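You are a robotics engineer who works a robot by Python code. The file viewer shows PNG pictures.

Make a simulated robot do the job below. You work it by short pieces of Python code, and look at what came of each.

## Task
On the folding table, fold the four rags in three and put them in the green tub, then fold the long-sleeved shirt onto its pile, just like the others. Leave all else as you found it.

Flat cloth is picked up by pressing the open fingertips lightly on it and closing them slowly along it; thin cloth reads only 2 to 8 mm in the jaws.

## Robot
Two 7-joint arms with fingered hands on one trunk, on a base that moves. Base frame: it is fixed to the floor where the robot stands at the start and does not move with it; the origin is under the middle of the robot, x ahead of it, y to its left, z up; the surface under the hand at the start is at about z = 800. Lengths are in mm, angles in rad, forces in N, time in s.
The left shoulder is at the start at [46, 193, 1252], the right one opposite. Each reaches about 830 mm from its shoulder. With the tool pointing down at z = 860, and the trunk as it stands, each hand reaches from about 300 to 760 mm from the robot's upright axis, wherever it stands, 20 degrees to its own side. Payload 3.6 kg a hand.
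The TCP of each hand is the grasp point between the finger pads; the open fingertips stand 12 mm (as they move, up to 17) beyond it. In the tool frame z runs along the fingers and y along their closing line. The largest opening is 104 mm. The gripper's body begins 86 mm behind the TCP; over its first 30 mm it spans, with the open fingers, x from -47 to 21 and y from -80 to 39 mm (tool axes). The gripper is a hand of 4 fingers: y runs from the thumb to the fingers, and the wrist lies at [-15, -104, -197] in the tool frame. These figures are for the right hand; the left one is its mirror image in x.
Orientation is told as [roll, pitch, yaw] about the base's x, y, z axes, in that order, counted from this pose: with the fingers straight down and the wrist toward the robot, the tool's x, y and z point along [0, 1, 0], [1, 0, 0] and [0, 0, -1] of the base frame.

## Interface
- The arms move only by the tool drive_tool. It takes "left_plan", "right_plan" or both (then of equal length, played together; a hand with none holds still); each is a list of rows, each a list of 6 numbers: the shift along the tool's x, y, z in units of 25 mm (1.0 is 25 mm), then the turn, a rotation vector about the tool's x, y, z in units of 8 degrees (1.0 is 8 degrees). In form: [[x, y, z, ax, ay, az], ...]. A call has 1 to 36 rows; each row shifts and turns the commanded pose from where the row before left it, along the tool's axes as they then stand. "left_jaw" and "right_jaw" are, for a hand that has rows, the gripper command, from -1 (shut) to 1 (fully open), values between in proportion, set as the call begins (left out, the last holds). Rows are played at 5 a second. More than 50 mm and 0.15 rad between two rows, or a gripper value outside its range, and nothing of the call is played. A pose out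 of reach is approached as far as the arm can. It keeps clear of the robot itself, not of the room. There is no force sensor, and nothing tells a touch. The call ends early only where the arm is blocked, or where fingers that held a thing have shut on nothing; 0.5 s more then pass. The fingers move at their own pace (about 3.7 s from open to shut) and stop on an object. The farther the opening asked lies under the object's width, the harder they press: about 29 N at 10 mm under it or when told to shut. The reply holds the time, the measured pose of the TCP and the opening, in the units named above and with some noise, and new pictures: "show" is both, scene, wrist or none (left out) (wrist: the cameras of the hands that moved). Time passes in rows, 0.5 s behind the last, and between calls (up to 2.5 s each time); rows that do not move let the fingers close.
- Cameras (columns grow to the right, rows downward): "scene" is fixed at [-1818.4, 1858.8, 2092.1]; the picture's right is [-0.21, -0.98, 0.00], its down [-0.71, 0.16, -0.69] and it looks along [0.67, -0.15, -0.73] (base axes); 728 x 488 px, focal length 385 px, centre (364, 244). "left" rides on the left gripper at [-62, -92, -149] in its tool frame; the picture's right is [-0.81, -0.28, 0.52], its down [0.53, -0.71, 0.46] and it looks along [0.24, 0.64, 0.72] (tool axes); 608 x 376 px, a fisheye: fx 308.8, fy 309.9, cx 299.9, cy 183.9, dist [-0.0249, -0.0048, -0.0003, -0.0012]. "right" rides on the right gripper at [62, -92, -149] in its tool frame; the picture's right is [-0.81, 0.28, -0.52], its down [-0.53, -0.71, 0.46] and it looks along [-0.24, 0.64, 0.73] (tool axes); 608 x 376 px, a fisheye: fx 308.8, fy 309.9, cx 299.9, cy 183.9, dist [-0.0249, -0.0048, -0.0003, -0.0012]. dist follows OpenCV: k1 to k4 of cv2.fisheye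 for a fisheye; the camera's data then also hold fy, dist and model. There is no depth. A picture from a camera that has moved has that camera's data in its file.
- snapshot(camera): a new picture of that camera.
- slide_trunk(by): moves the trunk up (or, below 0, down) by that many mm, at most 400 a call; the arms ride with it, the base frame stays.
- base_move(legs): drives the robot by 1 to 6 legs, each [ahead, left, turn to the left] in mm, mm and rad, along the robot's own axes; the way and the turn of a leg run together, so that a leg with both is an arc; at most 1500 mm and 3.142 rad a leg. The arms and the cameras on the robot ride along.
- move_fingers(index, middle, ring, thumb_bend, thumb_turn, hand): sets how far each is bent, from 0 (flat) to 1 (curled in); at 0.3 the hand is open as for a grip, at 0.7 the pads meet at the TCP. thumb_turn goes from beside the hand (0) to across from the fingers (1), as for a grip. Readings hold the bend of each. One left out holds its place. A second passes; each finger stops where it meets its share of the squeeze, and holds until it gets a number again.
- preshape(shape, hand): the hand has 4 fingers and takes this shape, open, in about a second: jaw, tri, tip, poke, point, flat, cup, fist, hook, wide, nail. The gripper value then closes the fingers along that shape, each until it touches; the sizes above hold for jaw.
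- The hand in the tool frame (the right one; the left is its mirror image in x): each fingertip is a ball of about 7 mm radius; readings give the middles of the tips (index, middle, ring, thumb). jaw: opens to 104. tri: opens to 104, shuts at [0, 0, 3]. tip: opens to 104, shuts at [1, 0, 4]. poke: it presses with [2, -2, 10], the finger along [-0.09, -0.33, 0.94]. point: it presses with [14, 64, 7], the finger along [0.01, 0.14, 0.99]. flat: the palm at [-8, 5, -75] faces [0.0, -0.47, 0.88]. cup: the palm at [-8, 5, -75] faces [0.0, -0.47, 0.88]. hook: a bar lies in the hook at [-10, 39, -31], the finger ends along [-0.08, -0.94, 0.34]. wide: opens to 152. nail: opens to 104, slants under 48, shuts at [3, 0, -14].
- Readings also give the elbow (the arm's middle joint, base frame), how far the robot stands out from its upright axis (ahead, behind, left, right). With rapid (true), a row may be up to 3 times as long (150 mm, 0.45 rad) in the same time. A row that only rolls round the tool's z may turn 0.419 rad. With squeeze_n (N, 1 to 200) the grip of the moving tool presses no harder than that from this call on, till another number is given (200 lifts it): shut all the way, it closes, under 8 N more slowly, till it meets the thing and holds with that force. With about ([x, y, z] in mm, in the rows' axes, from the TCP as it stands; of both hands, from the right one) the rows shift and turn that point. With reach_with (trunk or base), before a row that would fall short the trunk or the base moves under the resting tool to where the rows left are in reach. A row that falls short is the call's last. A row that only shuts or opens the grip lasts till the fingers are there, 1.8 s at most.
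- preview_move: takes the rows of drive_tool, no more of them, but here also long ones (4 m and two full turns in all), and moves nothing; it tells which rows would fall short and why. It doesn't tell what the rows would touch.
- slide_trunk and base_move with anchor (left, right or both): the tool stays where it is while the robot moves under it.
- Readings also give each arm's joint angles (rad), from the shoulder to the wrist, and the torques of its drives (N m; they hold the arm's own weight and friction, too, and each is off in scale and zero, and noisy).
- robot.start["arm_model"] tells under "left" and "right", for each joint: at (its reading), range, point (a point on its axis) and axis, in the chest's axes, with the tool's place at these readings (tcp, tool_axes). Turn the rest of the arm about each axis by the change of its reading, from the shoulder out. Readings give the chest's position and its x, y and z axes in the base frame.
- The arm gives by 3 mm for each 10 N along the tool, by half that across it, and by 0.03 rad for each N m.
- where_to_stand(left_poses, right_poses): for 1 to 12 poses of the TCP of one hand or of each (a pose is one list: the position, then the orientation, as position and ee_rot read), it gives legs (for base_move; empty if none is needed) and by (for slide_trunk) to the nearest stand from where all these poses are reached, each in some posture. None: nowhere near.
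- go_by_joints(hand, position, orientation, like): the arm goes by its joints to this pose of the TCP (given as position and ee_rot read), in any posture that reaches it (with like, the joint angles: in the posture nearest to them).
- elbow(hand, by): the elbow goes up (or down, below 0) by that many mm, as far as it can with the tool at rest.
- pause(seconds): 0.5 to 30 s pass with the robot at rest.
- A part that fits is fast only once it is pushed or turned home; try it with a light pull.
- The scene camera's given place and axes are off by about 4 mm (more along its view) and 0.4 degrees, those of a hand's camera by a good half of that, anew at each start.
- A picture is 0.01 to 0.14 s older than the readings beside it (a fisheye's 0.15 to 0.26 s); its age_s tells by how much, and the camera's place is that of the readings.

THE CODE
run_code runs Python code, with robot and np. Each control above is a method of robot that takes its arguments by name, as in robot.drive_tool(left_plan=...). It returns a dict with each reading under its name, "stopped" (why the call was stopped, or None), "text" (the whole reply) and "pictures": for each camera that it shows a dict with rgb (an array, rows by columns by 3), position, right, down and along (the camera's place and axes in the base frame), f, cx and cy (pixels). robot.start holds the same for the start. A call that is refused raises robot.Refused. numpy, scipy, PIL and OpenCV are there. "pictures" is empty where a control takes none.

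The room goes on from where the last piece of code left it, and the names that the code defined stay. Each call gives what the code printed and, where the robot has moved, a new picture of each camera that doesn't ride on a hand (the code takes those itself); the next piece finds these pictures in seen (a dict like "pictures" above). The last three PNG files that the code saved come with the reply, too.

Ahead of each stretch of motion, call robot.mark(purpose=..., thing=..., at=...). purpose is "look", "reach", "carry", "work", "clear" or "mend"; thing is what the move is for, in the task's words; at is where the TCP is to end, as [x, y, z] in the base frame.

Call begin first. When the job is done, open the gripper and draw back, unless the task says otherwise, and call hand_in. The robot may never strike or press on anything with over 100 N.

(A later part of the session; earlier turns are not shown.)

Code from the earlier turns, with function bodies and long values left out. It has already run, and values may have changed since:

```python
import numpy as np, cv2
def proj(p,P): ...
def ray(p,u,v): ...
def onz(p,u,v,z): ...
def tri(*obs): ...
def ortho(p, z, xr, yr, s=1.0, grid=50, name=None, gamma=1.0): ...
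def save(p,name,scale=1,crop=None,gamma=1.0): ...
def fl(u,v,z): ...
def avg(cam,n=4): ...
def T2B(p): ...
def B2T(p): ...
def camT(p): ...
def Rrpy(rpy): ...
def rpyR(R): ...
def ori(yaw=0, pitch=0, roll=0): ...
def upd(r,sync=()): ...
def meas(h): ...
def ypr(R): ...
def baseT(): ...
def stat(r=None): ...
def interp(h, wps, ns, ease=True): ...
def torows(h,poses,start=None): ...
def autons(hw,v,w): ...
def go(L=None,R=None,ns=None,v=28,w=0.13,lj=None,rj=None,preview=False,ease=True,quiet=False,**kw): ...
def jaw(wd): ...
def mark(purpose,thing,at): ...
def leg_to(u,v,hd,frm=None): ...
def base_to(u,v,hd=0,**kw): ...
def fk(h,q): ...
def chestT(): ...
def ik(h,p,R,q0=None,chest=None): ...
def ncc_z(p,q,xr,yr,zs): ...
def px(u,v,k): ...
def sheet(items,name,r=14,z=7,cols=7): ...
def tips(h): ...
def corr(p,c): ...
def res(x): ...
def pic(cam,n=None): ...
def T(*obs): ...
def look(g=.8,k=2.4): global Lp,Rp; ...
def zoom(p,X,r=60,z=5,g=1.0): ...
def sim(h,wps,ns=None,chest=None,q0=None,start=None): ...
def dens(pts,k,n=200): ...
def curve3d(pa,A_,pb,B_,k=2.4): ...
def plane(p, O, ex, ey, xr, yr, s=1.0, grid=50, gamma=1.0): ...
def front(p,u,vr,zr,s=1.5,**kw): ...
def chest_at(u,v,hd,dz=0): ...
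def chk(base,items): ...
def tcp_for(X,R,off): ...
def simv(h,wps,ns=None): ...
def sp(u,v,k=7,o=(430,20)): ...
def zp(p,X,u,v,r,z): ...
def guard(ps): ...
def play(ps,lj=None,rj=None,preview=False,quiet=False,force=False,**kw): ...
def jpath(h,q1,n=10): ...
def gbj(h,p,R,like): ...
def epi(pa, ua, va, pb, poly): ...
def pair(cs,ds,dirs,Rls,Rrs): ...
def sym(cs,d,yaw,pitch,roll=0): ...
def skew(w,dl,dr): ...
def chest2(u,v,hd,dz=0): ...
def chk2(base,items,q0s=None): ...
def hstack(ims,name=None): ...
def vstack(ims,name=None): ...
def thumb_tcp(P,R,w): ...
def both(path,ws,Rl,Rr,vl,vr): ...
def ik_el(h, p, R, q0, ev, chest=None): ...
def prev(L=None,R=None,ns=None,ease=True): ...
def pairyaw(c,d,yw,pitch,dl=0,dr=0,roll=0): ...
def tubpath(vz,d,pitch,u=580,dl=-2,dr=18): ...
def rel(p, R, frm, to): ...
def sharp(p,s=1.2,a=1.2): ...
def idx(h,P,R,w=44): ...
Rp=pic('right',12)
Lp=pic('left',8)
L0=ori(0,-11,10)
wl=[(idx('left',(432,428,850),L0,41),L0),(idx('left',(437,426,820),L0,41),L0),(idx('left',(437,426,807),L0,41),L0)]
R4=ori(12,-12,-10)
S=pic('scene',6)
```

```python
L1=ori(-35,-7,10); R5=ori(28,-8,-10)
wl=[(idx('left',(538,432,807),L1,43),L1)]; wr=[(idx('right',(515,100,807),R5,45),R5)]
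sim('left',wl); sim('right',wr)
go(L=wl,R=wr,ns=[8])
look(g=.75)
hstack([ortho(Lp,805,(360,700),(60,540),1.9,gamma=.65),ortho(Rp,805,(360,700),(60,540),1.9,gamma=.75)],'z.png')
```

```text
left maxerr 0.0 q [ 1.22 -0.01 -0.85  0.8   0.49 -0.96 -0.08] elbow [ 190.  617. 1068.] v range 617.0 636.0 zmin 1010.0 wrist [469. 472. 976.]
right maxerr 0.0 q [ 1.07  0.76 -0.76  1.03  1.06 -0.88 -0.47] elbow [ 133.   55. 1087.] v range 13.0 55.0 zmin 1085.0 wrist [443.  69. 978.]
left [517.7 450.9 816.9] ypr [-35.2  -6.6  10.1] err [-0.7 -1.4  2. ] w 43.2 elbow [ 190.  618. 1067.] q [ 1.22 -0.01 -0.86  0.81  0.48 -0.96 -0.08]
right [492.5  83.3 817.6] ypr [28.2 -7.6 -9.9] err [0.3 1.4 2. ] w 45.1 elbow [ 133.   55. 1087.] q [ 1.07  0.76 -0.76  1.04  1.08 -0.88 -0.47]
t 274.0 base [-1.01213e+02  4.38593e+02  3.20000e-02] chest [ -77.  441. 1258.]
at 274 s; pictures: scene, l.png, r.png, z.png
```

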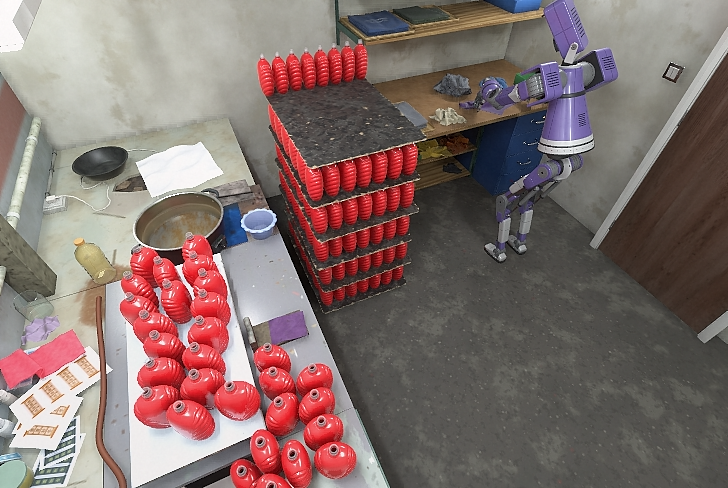

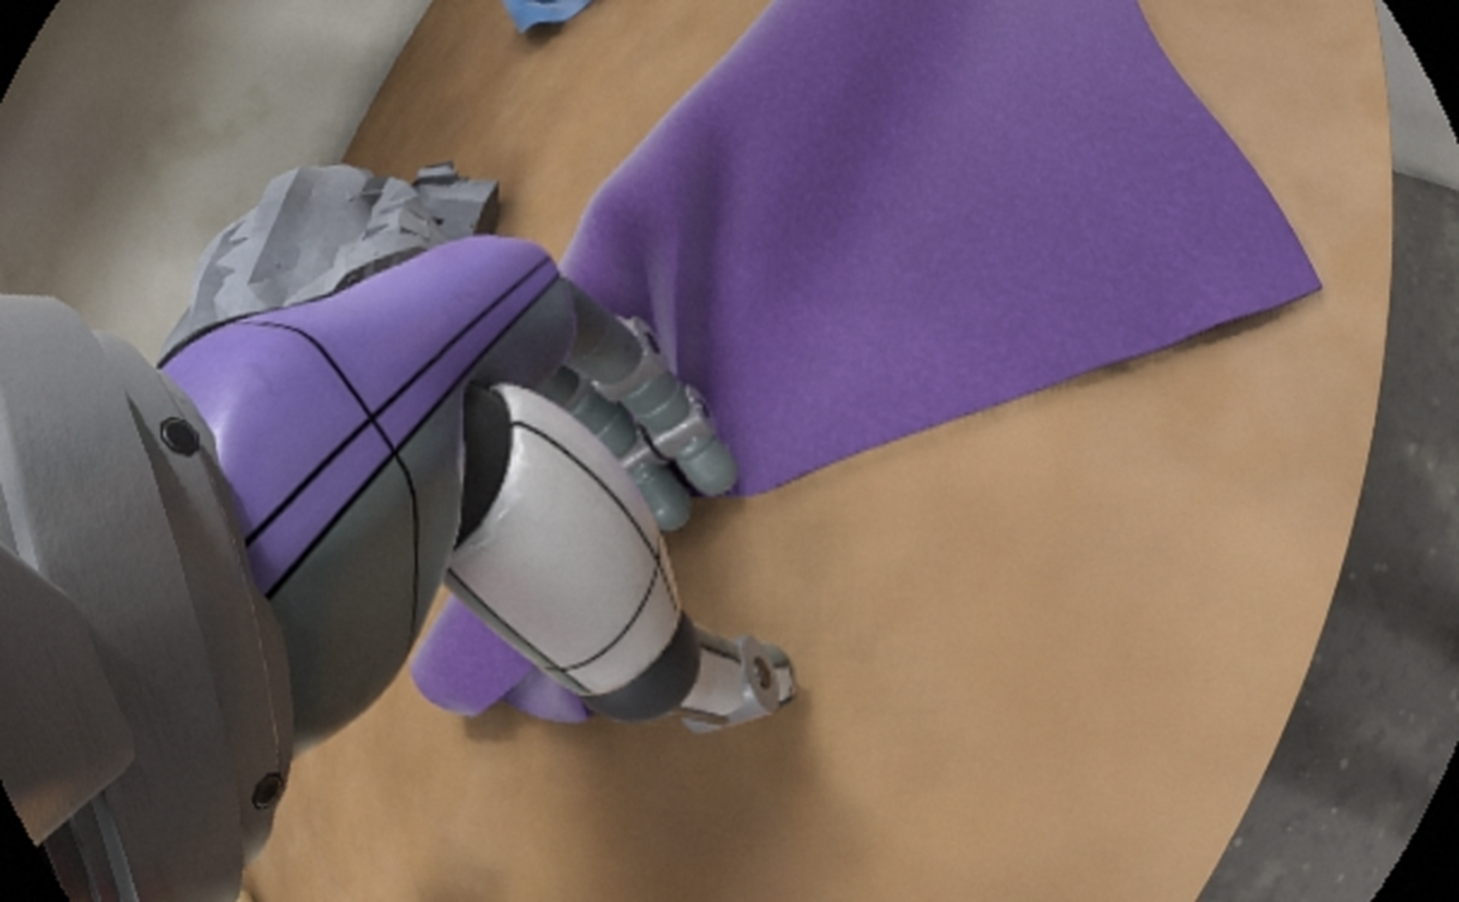

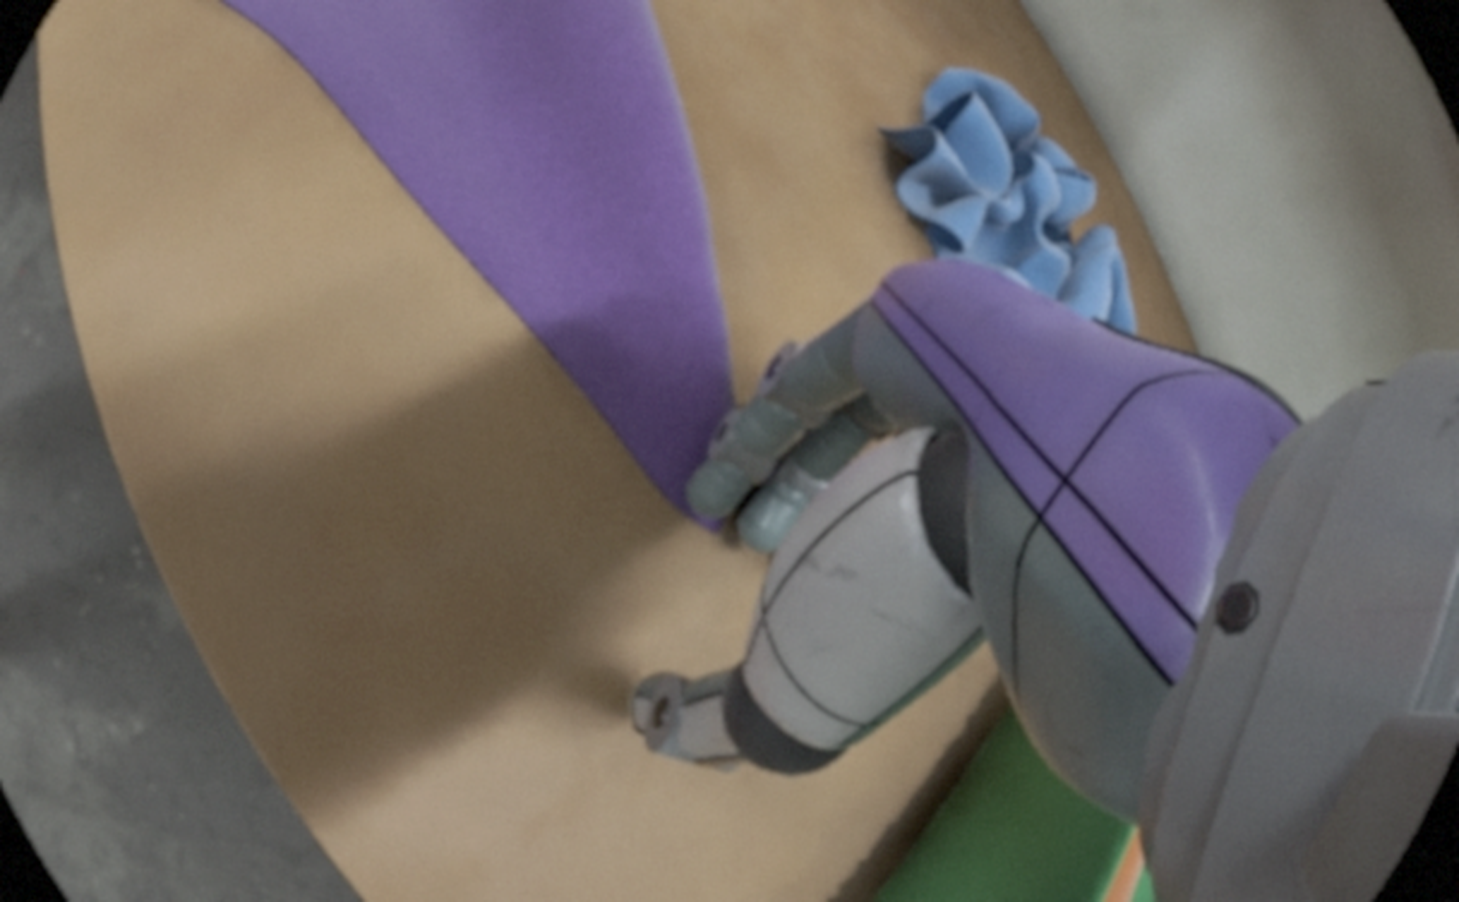

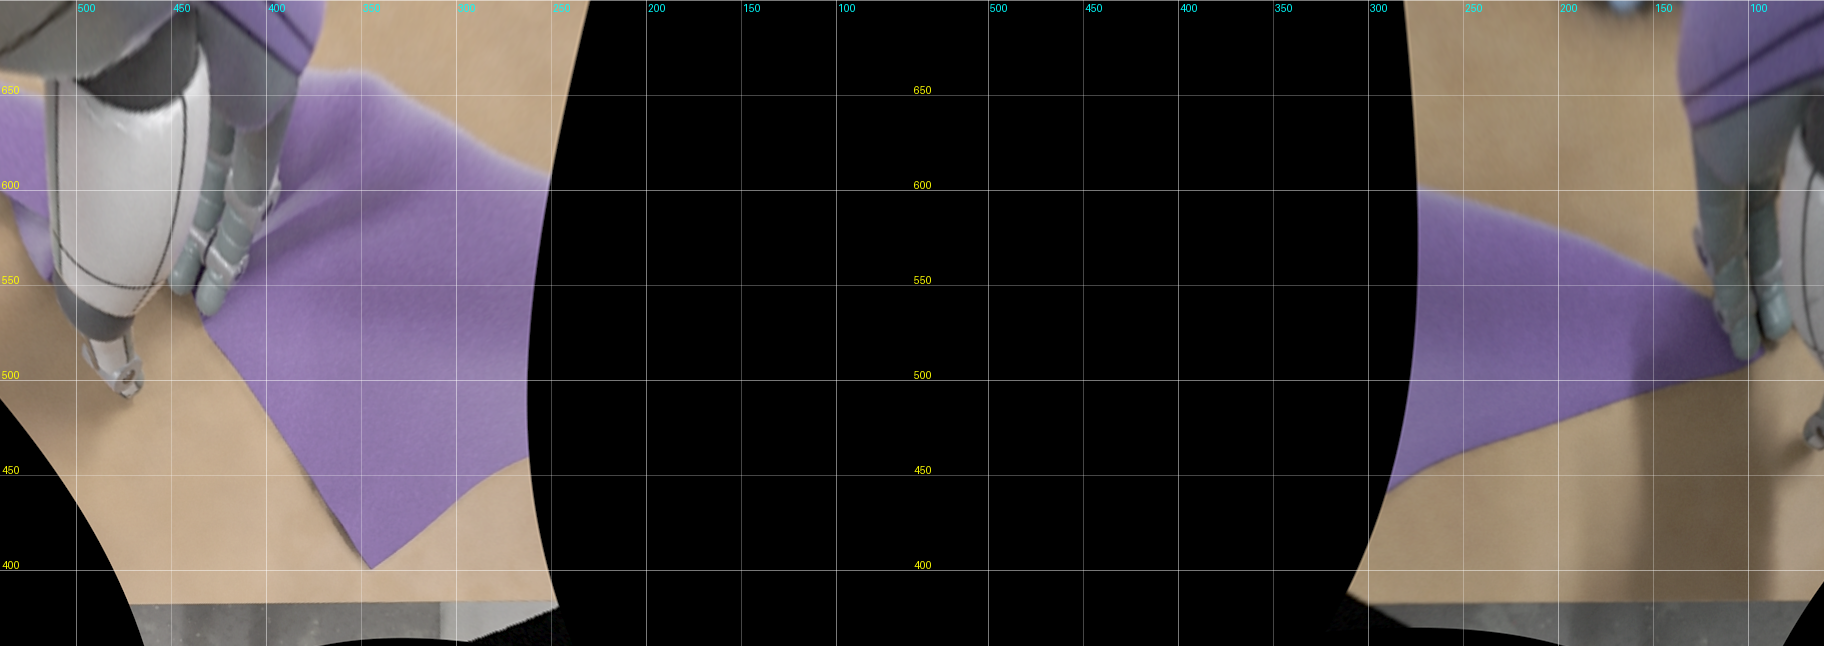

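```python
L2=ori(-15,-11,10)
mark('work','purple rag',idx('left',(402,365,807),L2))
wl=[(idx('left',(530,425,835),L1,43),L1),(idx('left',(430,352,835),L2,43),L2),(idx('left',(422,342,818),L2,43),L2),(idx('left',(422,341,807),L2,43),L2)]
sim('left',wl,[2,5,2,2])
go(L=wl,ns=[2,5,2,2],quiet=True)
R6=ori(12,-11,-10)
wl=[(idx('left',(418,352,807),L2,43),L2),(idx('left',(412,366,807),L2,43),L2)]
wr=[(idx('right',(465,97,807),ori(20,-10,-10),45),ori(20,-10,-10)),(idx('right',(402,106,807),R6,45),R6)]
go(L=wl,R=wr,ns=[4,4])
look(g=.75)
hstack([ortho(Lp,803,(360,560),(200,420),3.5,gamma=.65),ortho(Rp,803,(360,560),(50,270),3.5,gamma=.75)],'z.png'); print(tips('left').round(),tips('right').round())
```

```text
left maxerr 0.0 q [ 1.02 -0.15 -0.97  1.17  0.08 -1.4   0.59] elbow [ 142.  572. 1025.] v range 572.0 627.0 zmin 1025.0 wrist [355. 352. 981.]
left [387.8 377.2 818.2] ypr [-15.1 -10.6   9.9] err [ 0.7 -1.   1.4] w 42.9 elbow [ 179.  628. 1054.] q [ 1.2   0.05 -1.32  1.31  0.39 -1.38  0.86]
right [378.2  95.  818.7] ypr [ 12.  -10.5  -9.9] err [2.6 0.  1.7] w 44.6 elbow [  49.   -8. 1101.] q [ 0.75  1.04 -0.75  1.66  0.75 -0.98  0.32]
t 278.7 base [-1.01213e+02  4.38593e+02  3.20000e-02] chest [ -76.  440. 1258.]
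[[412. 365. 809.]
 [418. 381. 811.]
 [424. 395. 817.]
 [359. 386. 821.]] [[404. 105. 809.]
 [408.  90. 811.]
 [413.  74. 817.]
 [348.  88. 821.]]
at 279 s; pictures: scene, l.png, r.png, z.png
```

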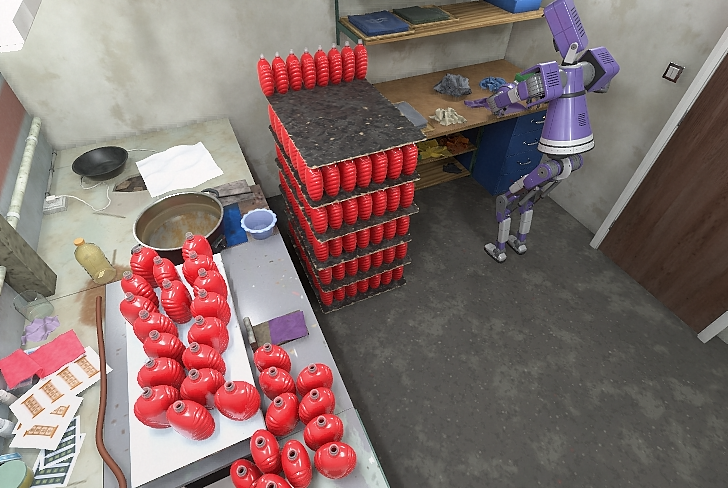

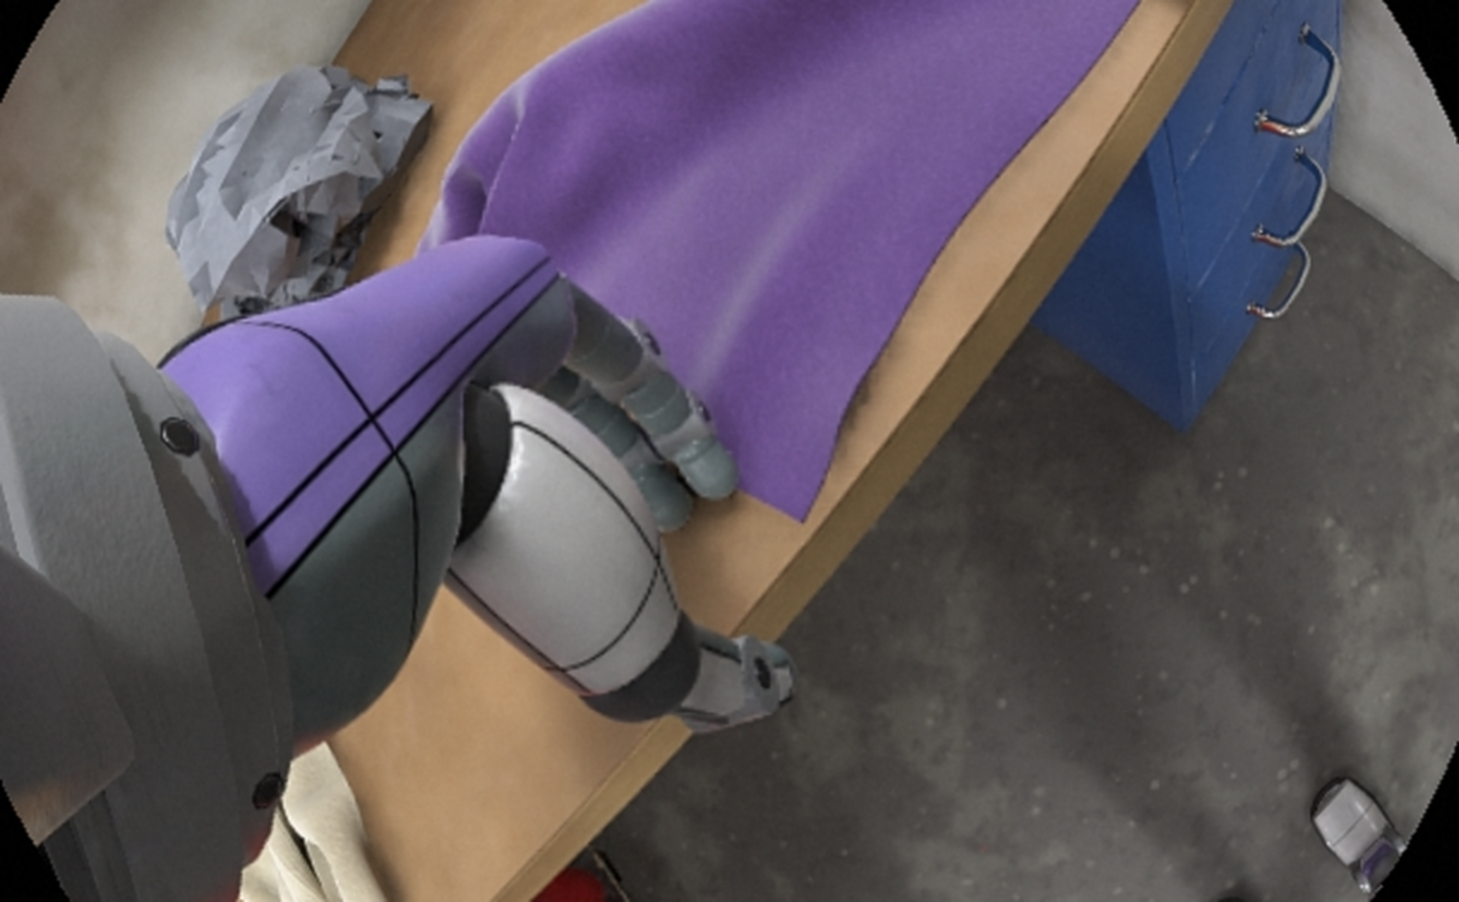

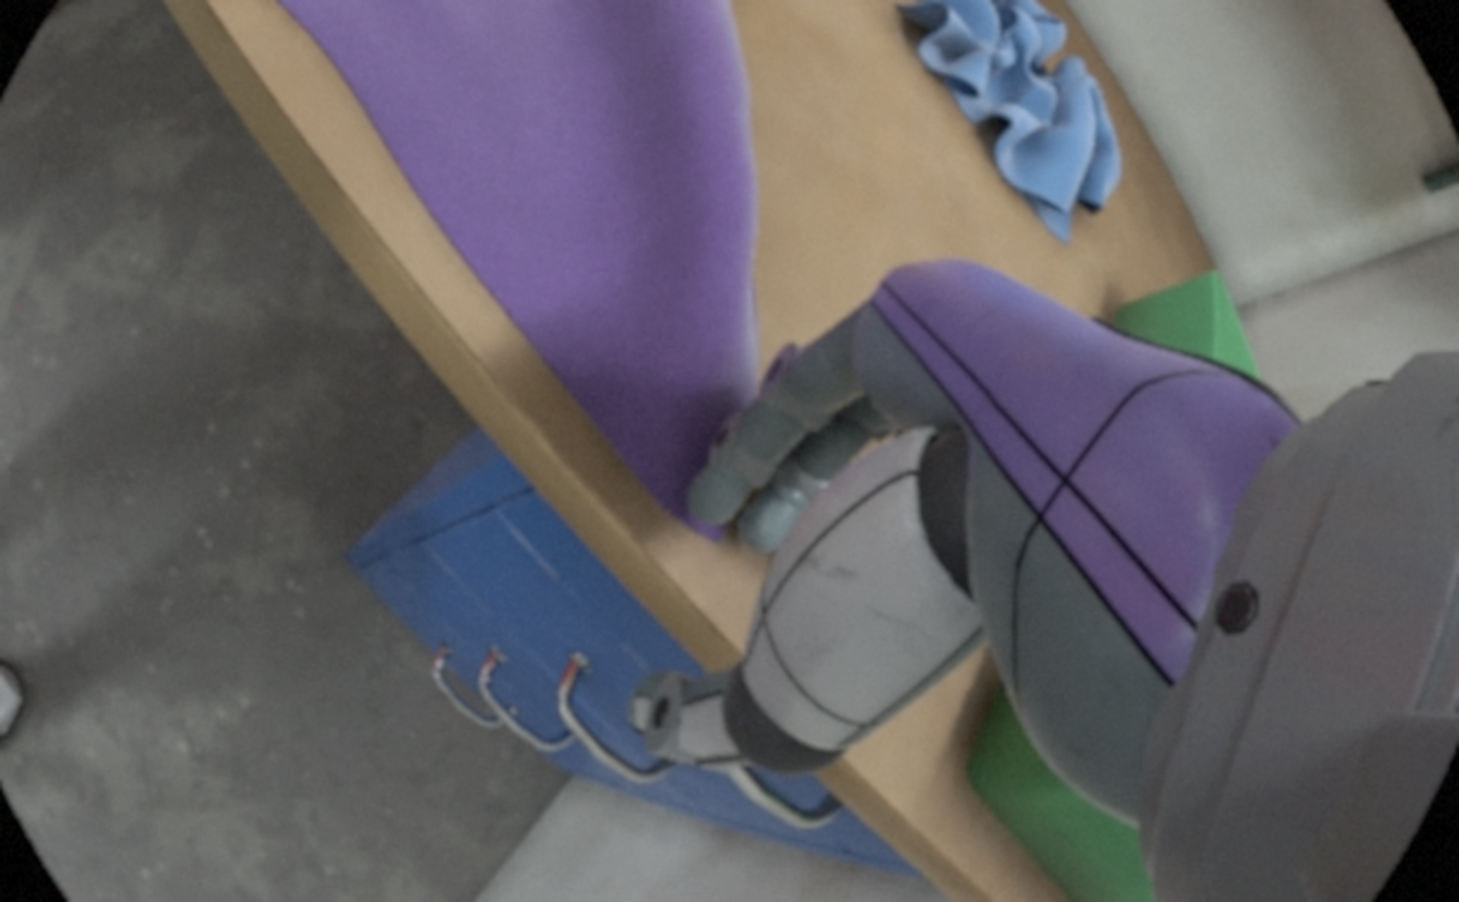

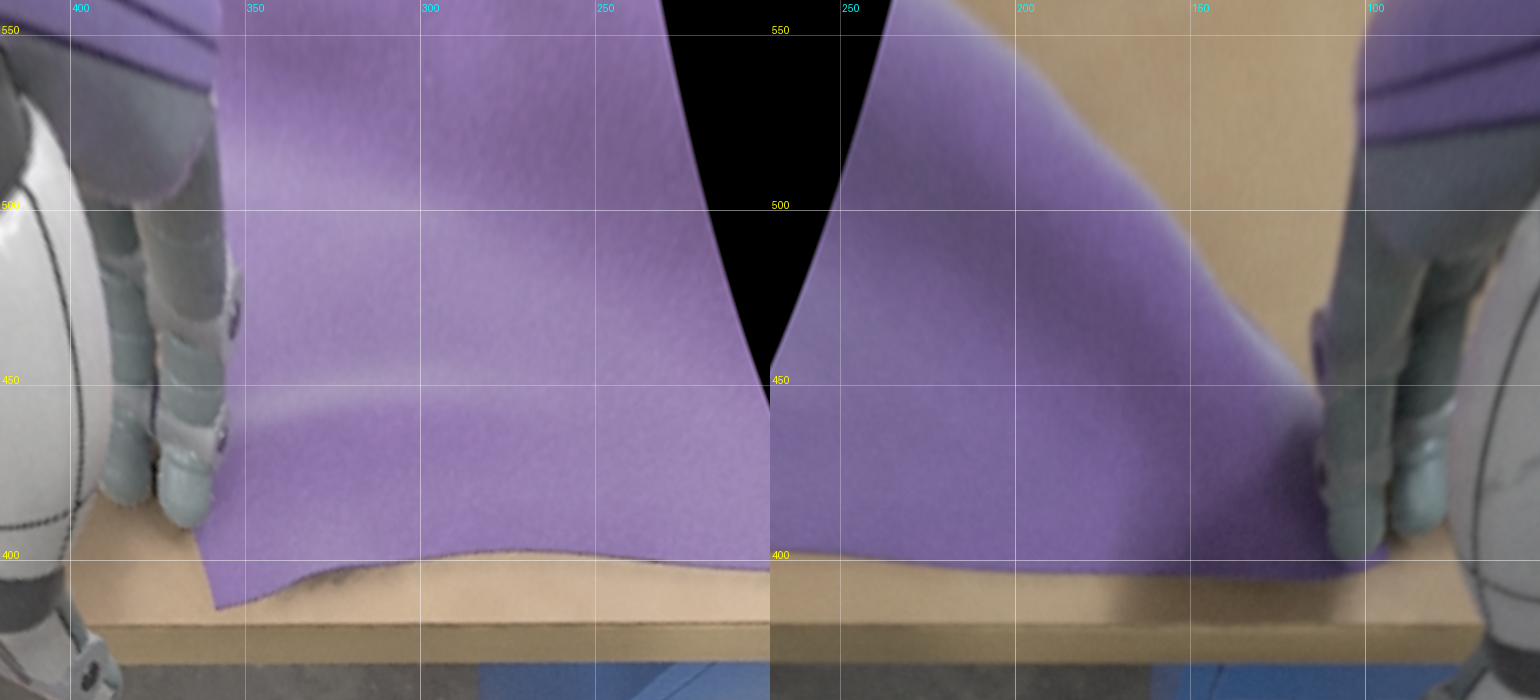

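```python
def edge_drag(pl,pr,uend=380,w=44):
    # pl, pr: index contact (u,v) of each hand; both drawn to the edge while the hands pitch up
    out={}
    for h,P,s in (('left',pl,-1),('right',pr,1)):
        wp=[]
        for f,pt,ro in ((.35,22,-7),(.75,43,-3),(1,55,0)):
            R=ori(s*12,pt,s*ro); wp.append((idx(h,(P[0]+(uend-P[0])*f,P[1],807.5),R,w),R))
        out[h]=wp
    return out['left'],out['right']
L3=ori(-12,-11,10); R6=ori(12,-11,-10)
wl=[(idx('left',(414,358,820),L3),L3),(idx('left',(419,340,818),L3),L3),(idx('left',(419,338,807),L3),L3)]
wr=[(idx('right',(408,108,820),R6),R6),(idx('right',(422,120,818),R6),R6),(idx('right',(423,121,807),R6),R6)]
a,b=edge_drag((419,338),(423,121))
ns=[2,2,2,5,3,2]
sim('left',wl+a,ns); sim('right',wr+b,ns); print(prev(L=wl+a,R=wr+b,ns=ns)[:100])
mark('reach','purple rag',a[-1][0])
go(L=wl+a,R=wr+b,ns=ns)
look(g=.7); print(tips('left').round(),tips('right').round())
```

```text
left maxerr 0.0 q [ 0.89  0.09 -1.77  1.14 -1.18 -1.28  2.15] elbow [ 95. 638. 982.] v range 592.0 655.0 zmin 982.0 wrist [202. 397. 815.]
right maxerr 0.0 q [ 0.09  0.51 -0.01  1.25 -0.01  0.65  0.5 ] elbow [-84.  97. 980.] v range -9.0 97.0 zmin 980.0 wrist [202.  62. 815.]
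every row is in reach
left fingertips at the last pose, as now bent (base frame): [[305.0, 406.0, 80
left [362.5 347.7 786. ] ypr [-12.2  55.3   0.2] err [ 0.3 -0.2  0.2] w 42.9 elbow [ 94. 638. 980.] q [ 0.88  0.09 -1.76  1.14 -1.19 -1.27  2.15]
right [362.6 112.1 785.8] ypr [12.2 55.2 -0.1] err [0.4 1.  0. ] w 44.6 elbow [-85. 112. 972.] q [ 0.09  0.44  0.08  1.25 -0.19  0.66  0.6 ]
t 282.4 base [-1.01213e+02  4.38593e+02  3.20000e-02] chest [ -76.  440. 1258.]
[[381. 338. 808.]
 [385. 354. 809.]
 [385. 370. 811.]
 [348. 351. 760.]] [[380. 122. 807.]
 [384. 106. 808.]
 [386.  88. 810.]
 [348. 109. 759.]]
at 282 s; pictures: scene, l.png, r.png
```

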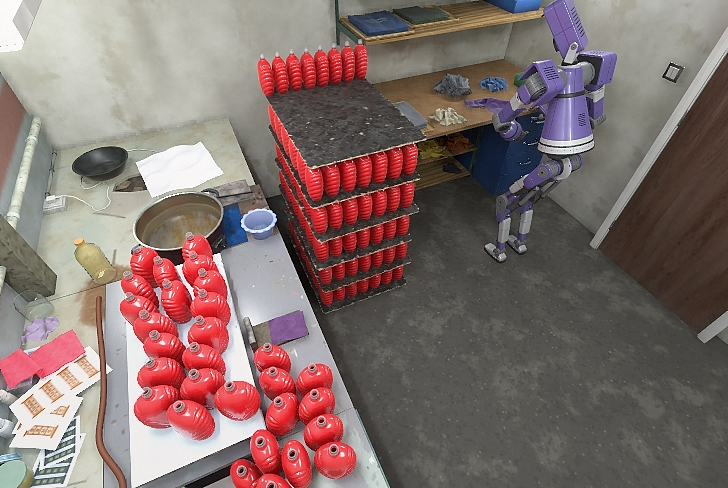

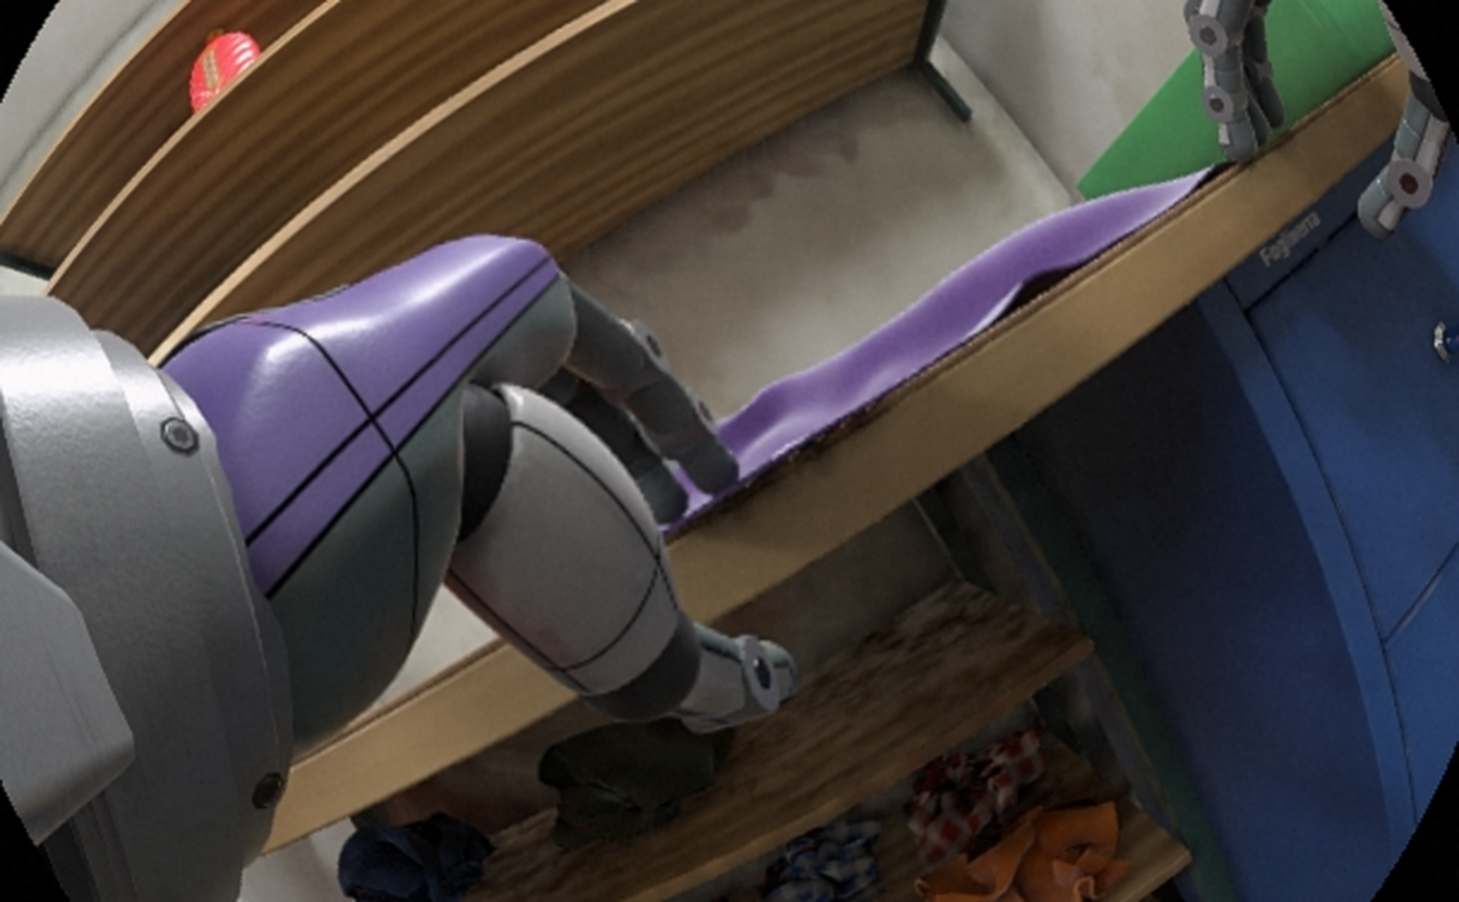

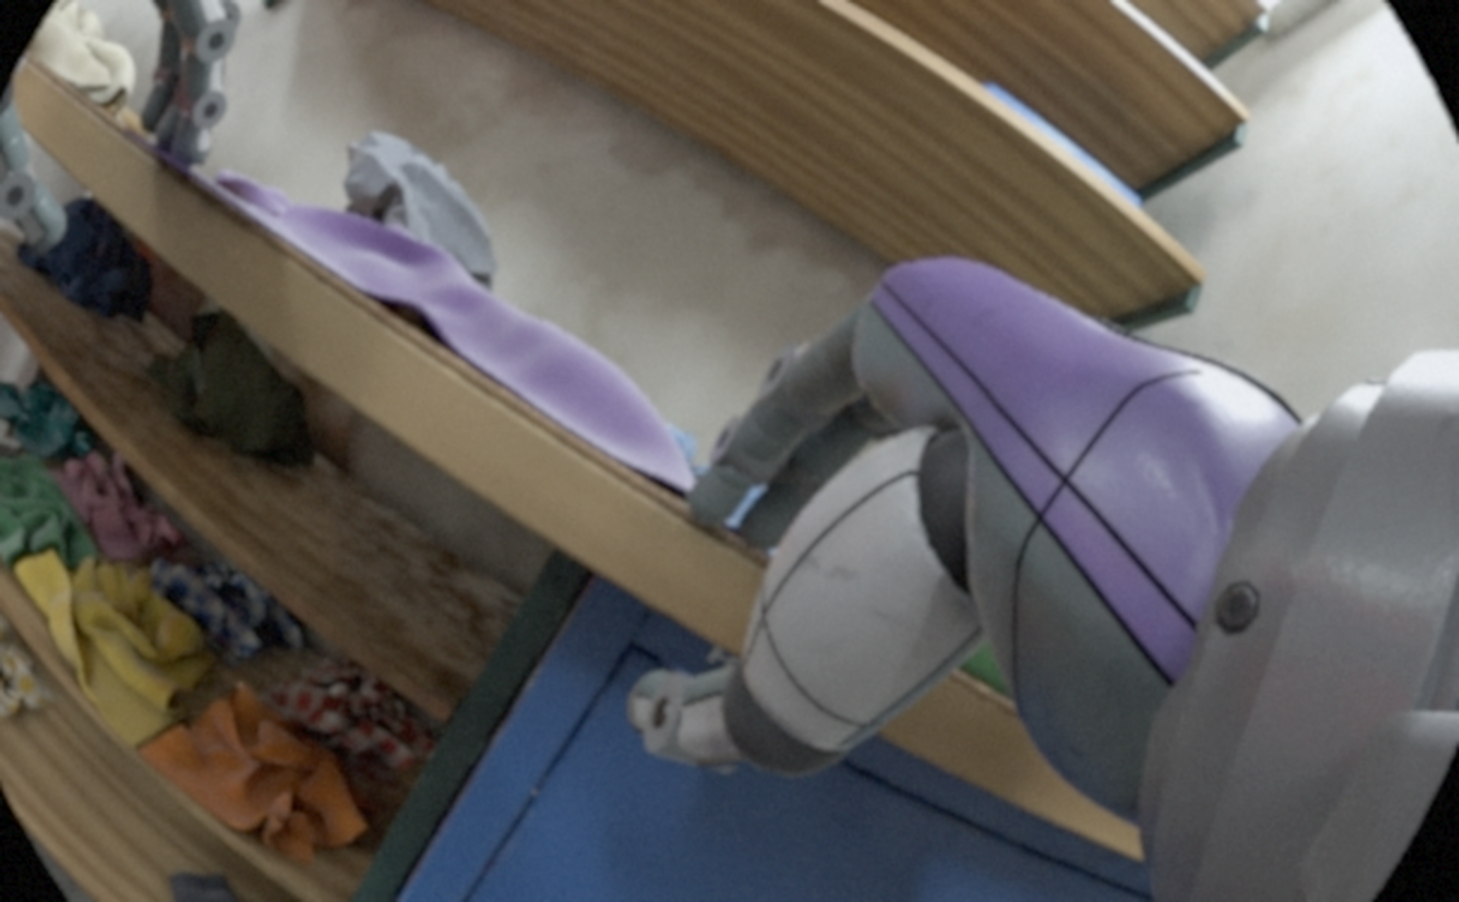

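```python
print(T((Lp,1020,286,2.4),(Rp,412,303,2.4)),T((Lp,1225,168,2.4),(Rp,690,490,2.4)),T((Lp,660,530,2.4),(Rp,160,152,2.4)))
S=pic('scene',6)
vstack([hstack([front(Lp,385,(60,400),(780,840),2.8),front(Rp,385,(60,400),(780,840),2.8)]),hstack([ortho(S,803,(330,560),(40,440),2.5),zoom(Lp,np.array([385,345,803.]),30,9,.6)])],'z.png')
```

```text
(array([393.1, 228.8, 808.9]), [0.9, 0.9]) (array([391.3, 127.2, 805. ]), [1.9, 1.9]) (array([388.5, 360.4, 804.1]), [0.3, 0.3])
at 282 s; pictures: z.png
```

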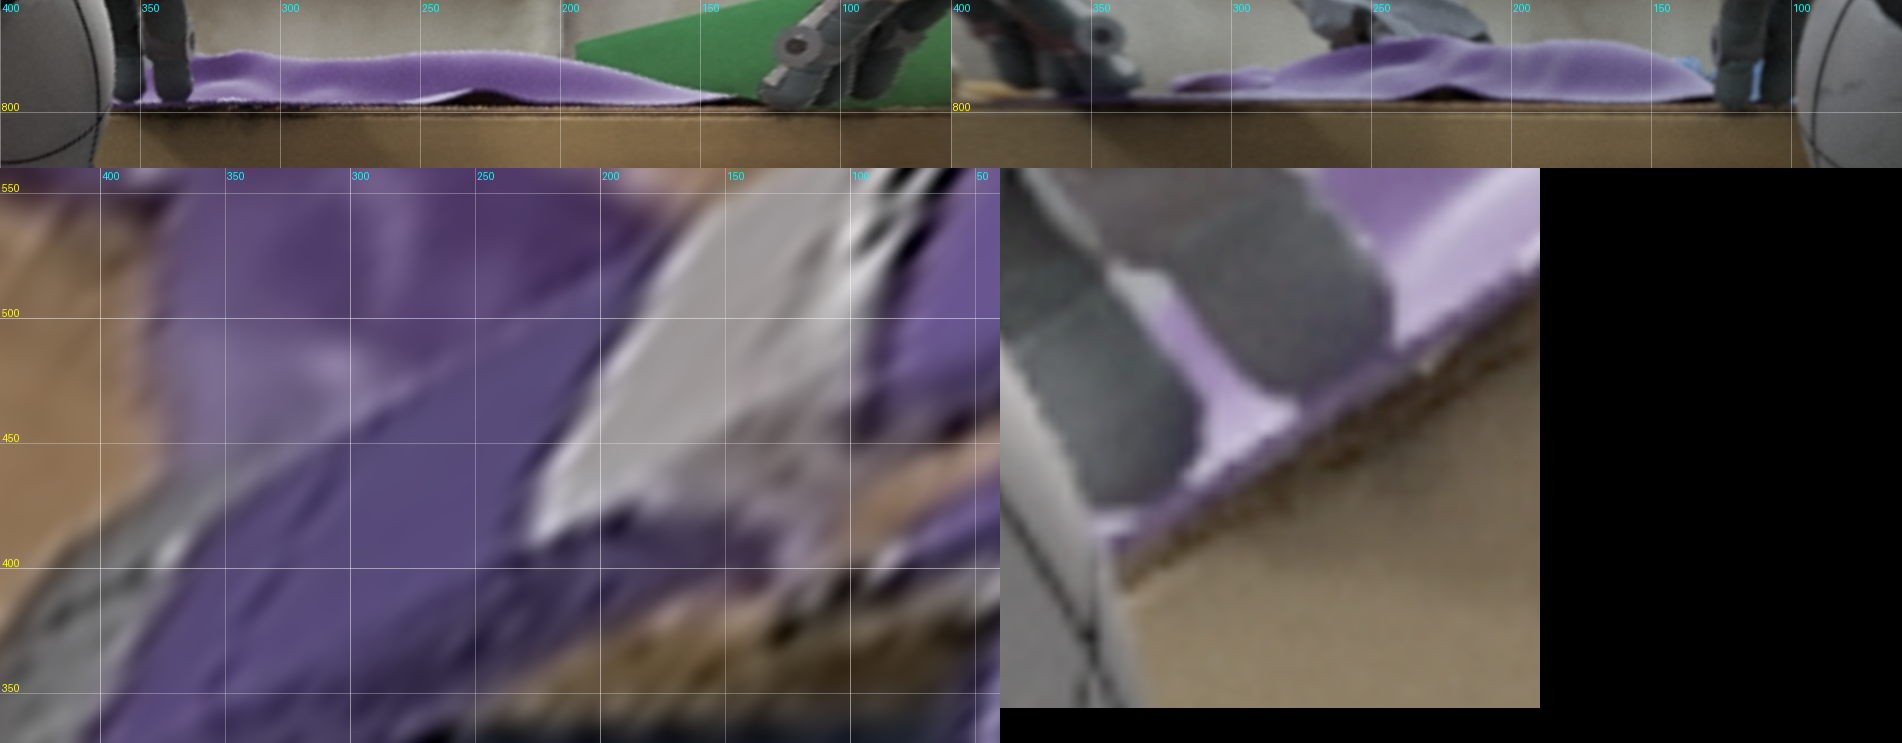

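```python
Rl,Rr=ori(-12,50,2),ori(12,50,-2)
f=lambda h,R,pts,w:[(idx(h,P,R,w),R) for P in pts]
go(L=f('left',Rl,[(390,338,816)],56),R=f('right',Rr,[(392,121,816)],56),ns=[3],lj=jaw(56),rj=jaw(56),quiet=True)
wl=f('left',Rl,[(404,338,813),(404,338,804.5),(379,338,804.5)],56); wr=f('right',Rr,[(416,121,813),(416,121,804.5),(379,121,804.5)],56)
go(L=wl,R=wr,ns=[2,2,5])
look(g=.7); print(tips('left').round(),tips('right').round())
```

```text
left [355.6 349.1 782.3] ypr [-11.8  50.5   1.9] err [0.2 0.1 2.2] w 56.4 elbow [ 93. 642. 981.] q [ 0.88  0.1  -1.74  1.22 -1.09 -1.26  2.03]
right [356.3 111.4 782. ] ypr [12.2 50.4 -2.2] err [0.9 1.4 1.9] w 56.4 elbow [-99. 107. 976.] q [ 0.04  0.46  0.07  1.35 -0.19  0.52  0.6 ]
t 285.7 base [-1.01311e+02  4.38613e+02  3.20000e-02] chest [ -77.  441. 1258.]
[[378. 338. 804.]
 [383. 355. 807.]
 [382. 371. 810.]
 [335. 353. 753.]] [[380. 123. 807.]
 [383. 106. 808.]
 [385.  89. 809.]
 [336. 107. 752.]]
at 286 s; pictures: scene, l.png, r.png
```

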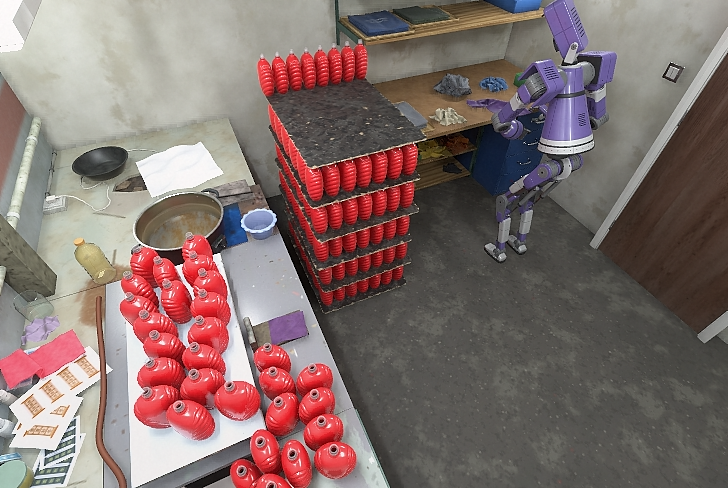

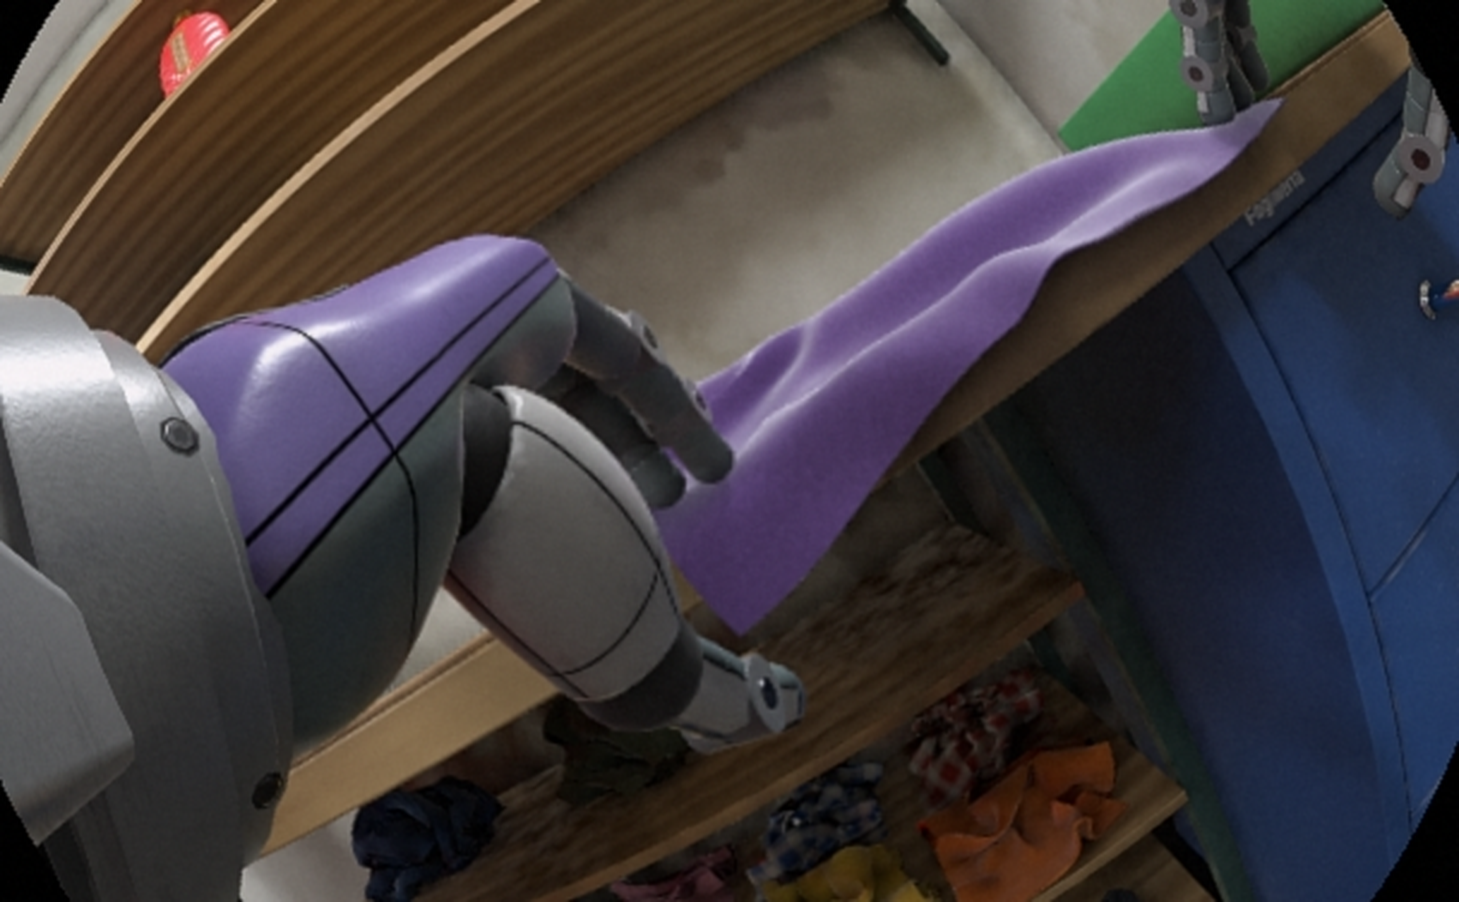

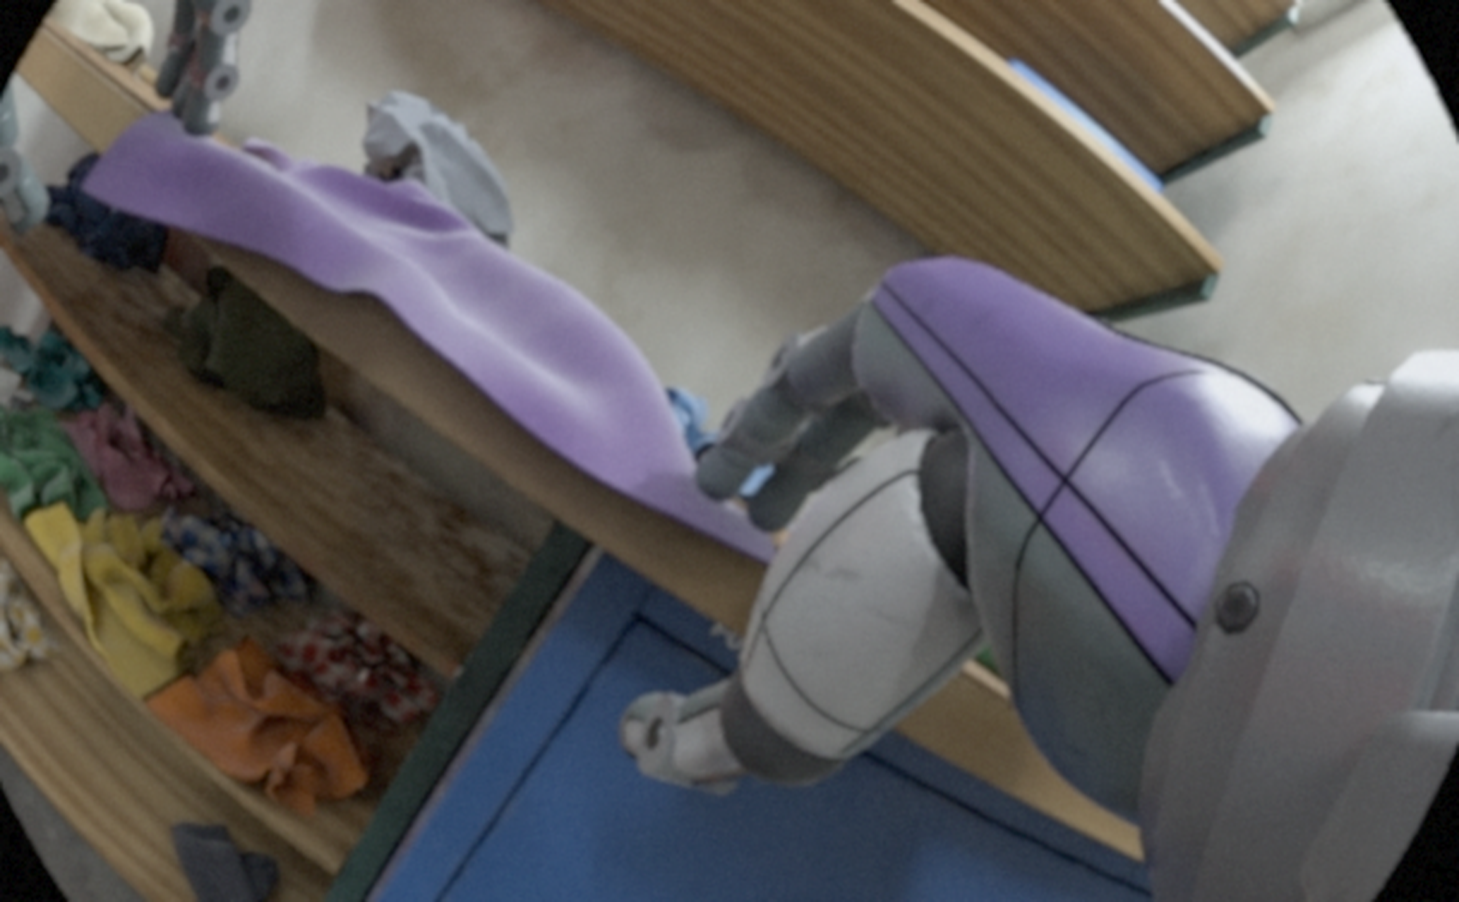

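```python
print(T((Lp,740,635,2.4),(Rp,85,185,2.4)))
eR=np.array([(500,410),(560,460),(630,498),(700,530),(770,562),(800,575)])/2.4
print(epi(Lp,*px(1283,100,2.4),Rp,eR),epi(Lp,*px(1230,160,2.4),Rp,eR))
hstack([front(Lp,368,(60,400),(750,840),2.8),front(Rp,368,(60,400),(750,840),2.8)],'z.png')
```

```text
(array([358.4, 355.3, 765.7]), [0.9, 0.9])
(array([370.3,  99.9, 796.7]), 0.0) (array([337.9, 172.8, 792.9]), 0.0)
at 286 s; pictures: z.png
```

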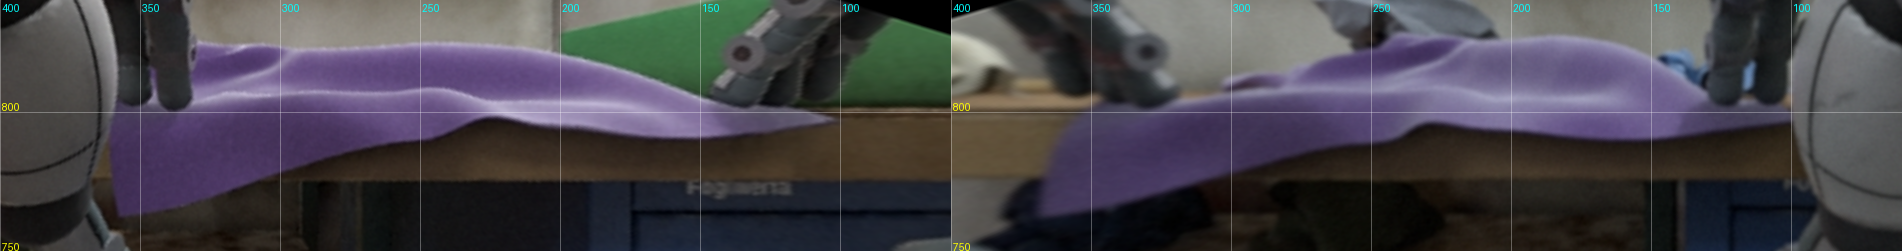

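```python
wl=f('left',Rl,[(386,338,804.5),(393,338,804.5),(400,338,804.5),(400,338,804.5)],56); wr=f('right',Rr,[(383,125,812),(390,129,811),(390,129,804.5),(381,129,804.5)],56)
go(L=wl,R=wr,ns=[1,1,2,2],quiet=True,ease=False)
def scoop(vl,vr,w0=56,u0=(355,343),pitch=54):
    Rl,Rr=ori(-12,pitch,0),ori(12,pitch,0)
    go(L=[(thumb_tcp((u0[0],vl,764),Rl,w0),Rl)],R=[(thumb_tcp((u0[1],vr,764),Rr,w0),Rr)],ns=[2],quiet=True)
    wl,wr=both([(366,771),(370,783),(371,796),(373,805),(376,809),(376,809)],[w0-10,w0-21,w0-32,max(w0-44,2),2,2],Rl,Rr,vl,vr)
    return go(L=wl,R=wr,ns=[2,2,2,2,2,2],lj=-1,rj=-1,squeeze_n=15,ease=False)
scoop(339,121)
look(g=.7); print(tips('left').round(),tips('right').round())
```

```text
left [379.2 337.8 817.4] ypr [-12.2  54.1   0.1] err [-0.  -0.5 -0.4] w 0.0 elbow [109. 644. 991.] q [ 0.94  0.11 -1.73  1.25 -1.1  -1.25  2.04]
right [379.6 122.8 817.6] ypr [12.  54.1 -0.1] err [ 0.4  1.1 -0.2] w 0.0 elbow [-90. 102. 978.] q [ 0.07  0.48  0.06  1.41 -0.17  0.49  0.63]
t 292.6 base [-1.01213e+02  4.38593e+02  3.20000e-02] chest [ -76.  440. 1258.]
[[385. 329. 819.]
 [386. 349. 816.]
 [386. 364. 817.]
 [377. 337. 808.]] [[382. 132. 817.]
 [387. 113. 816.]
 [385.  95. 818.]
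 [378. 121. 810.]]
at 293 s; pictures: scene, l.png, r.png
```

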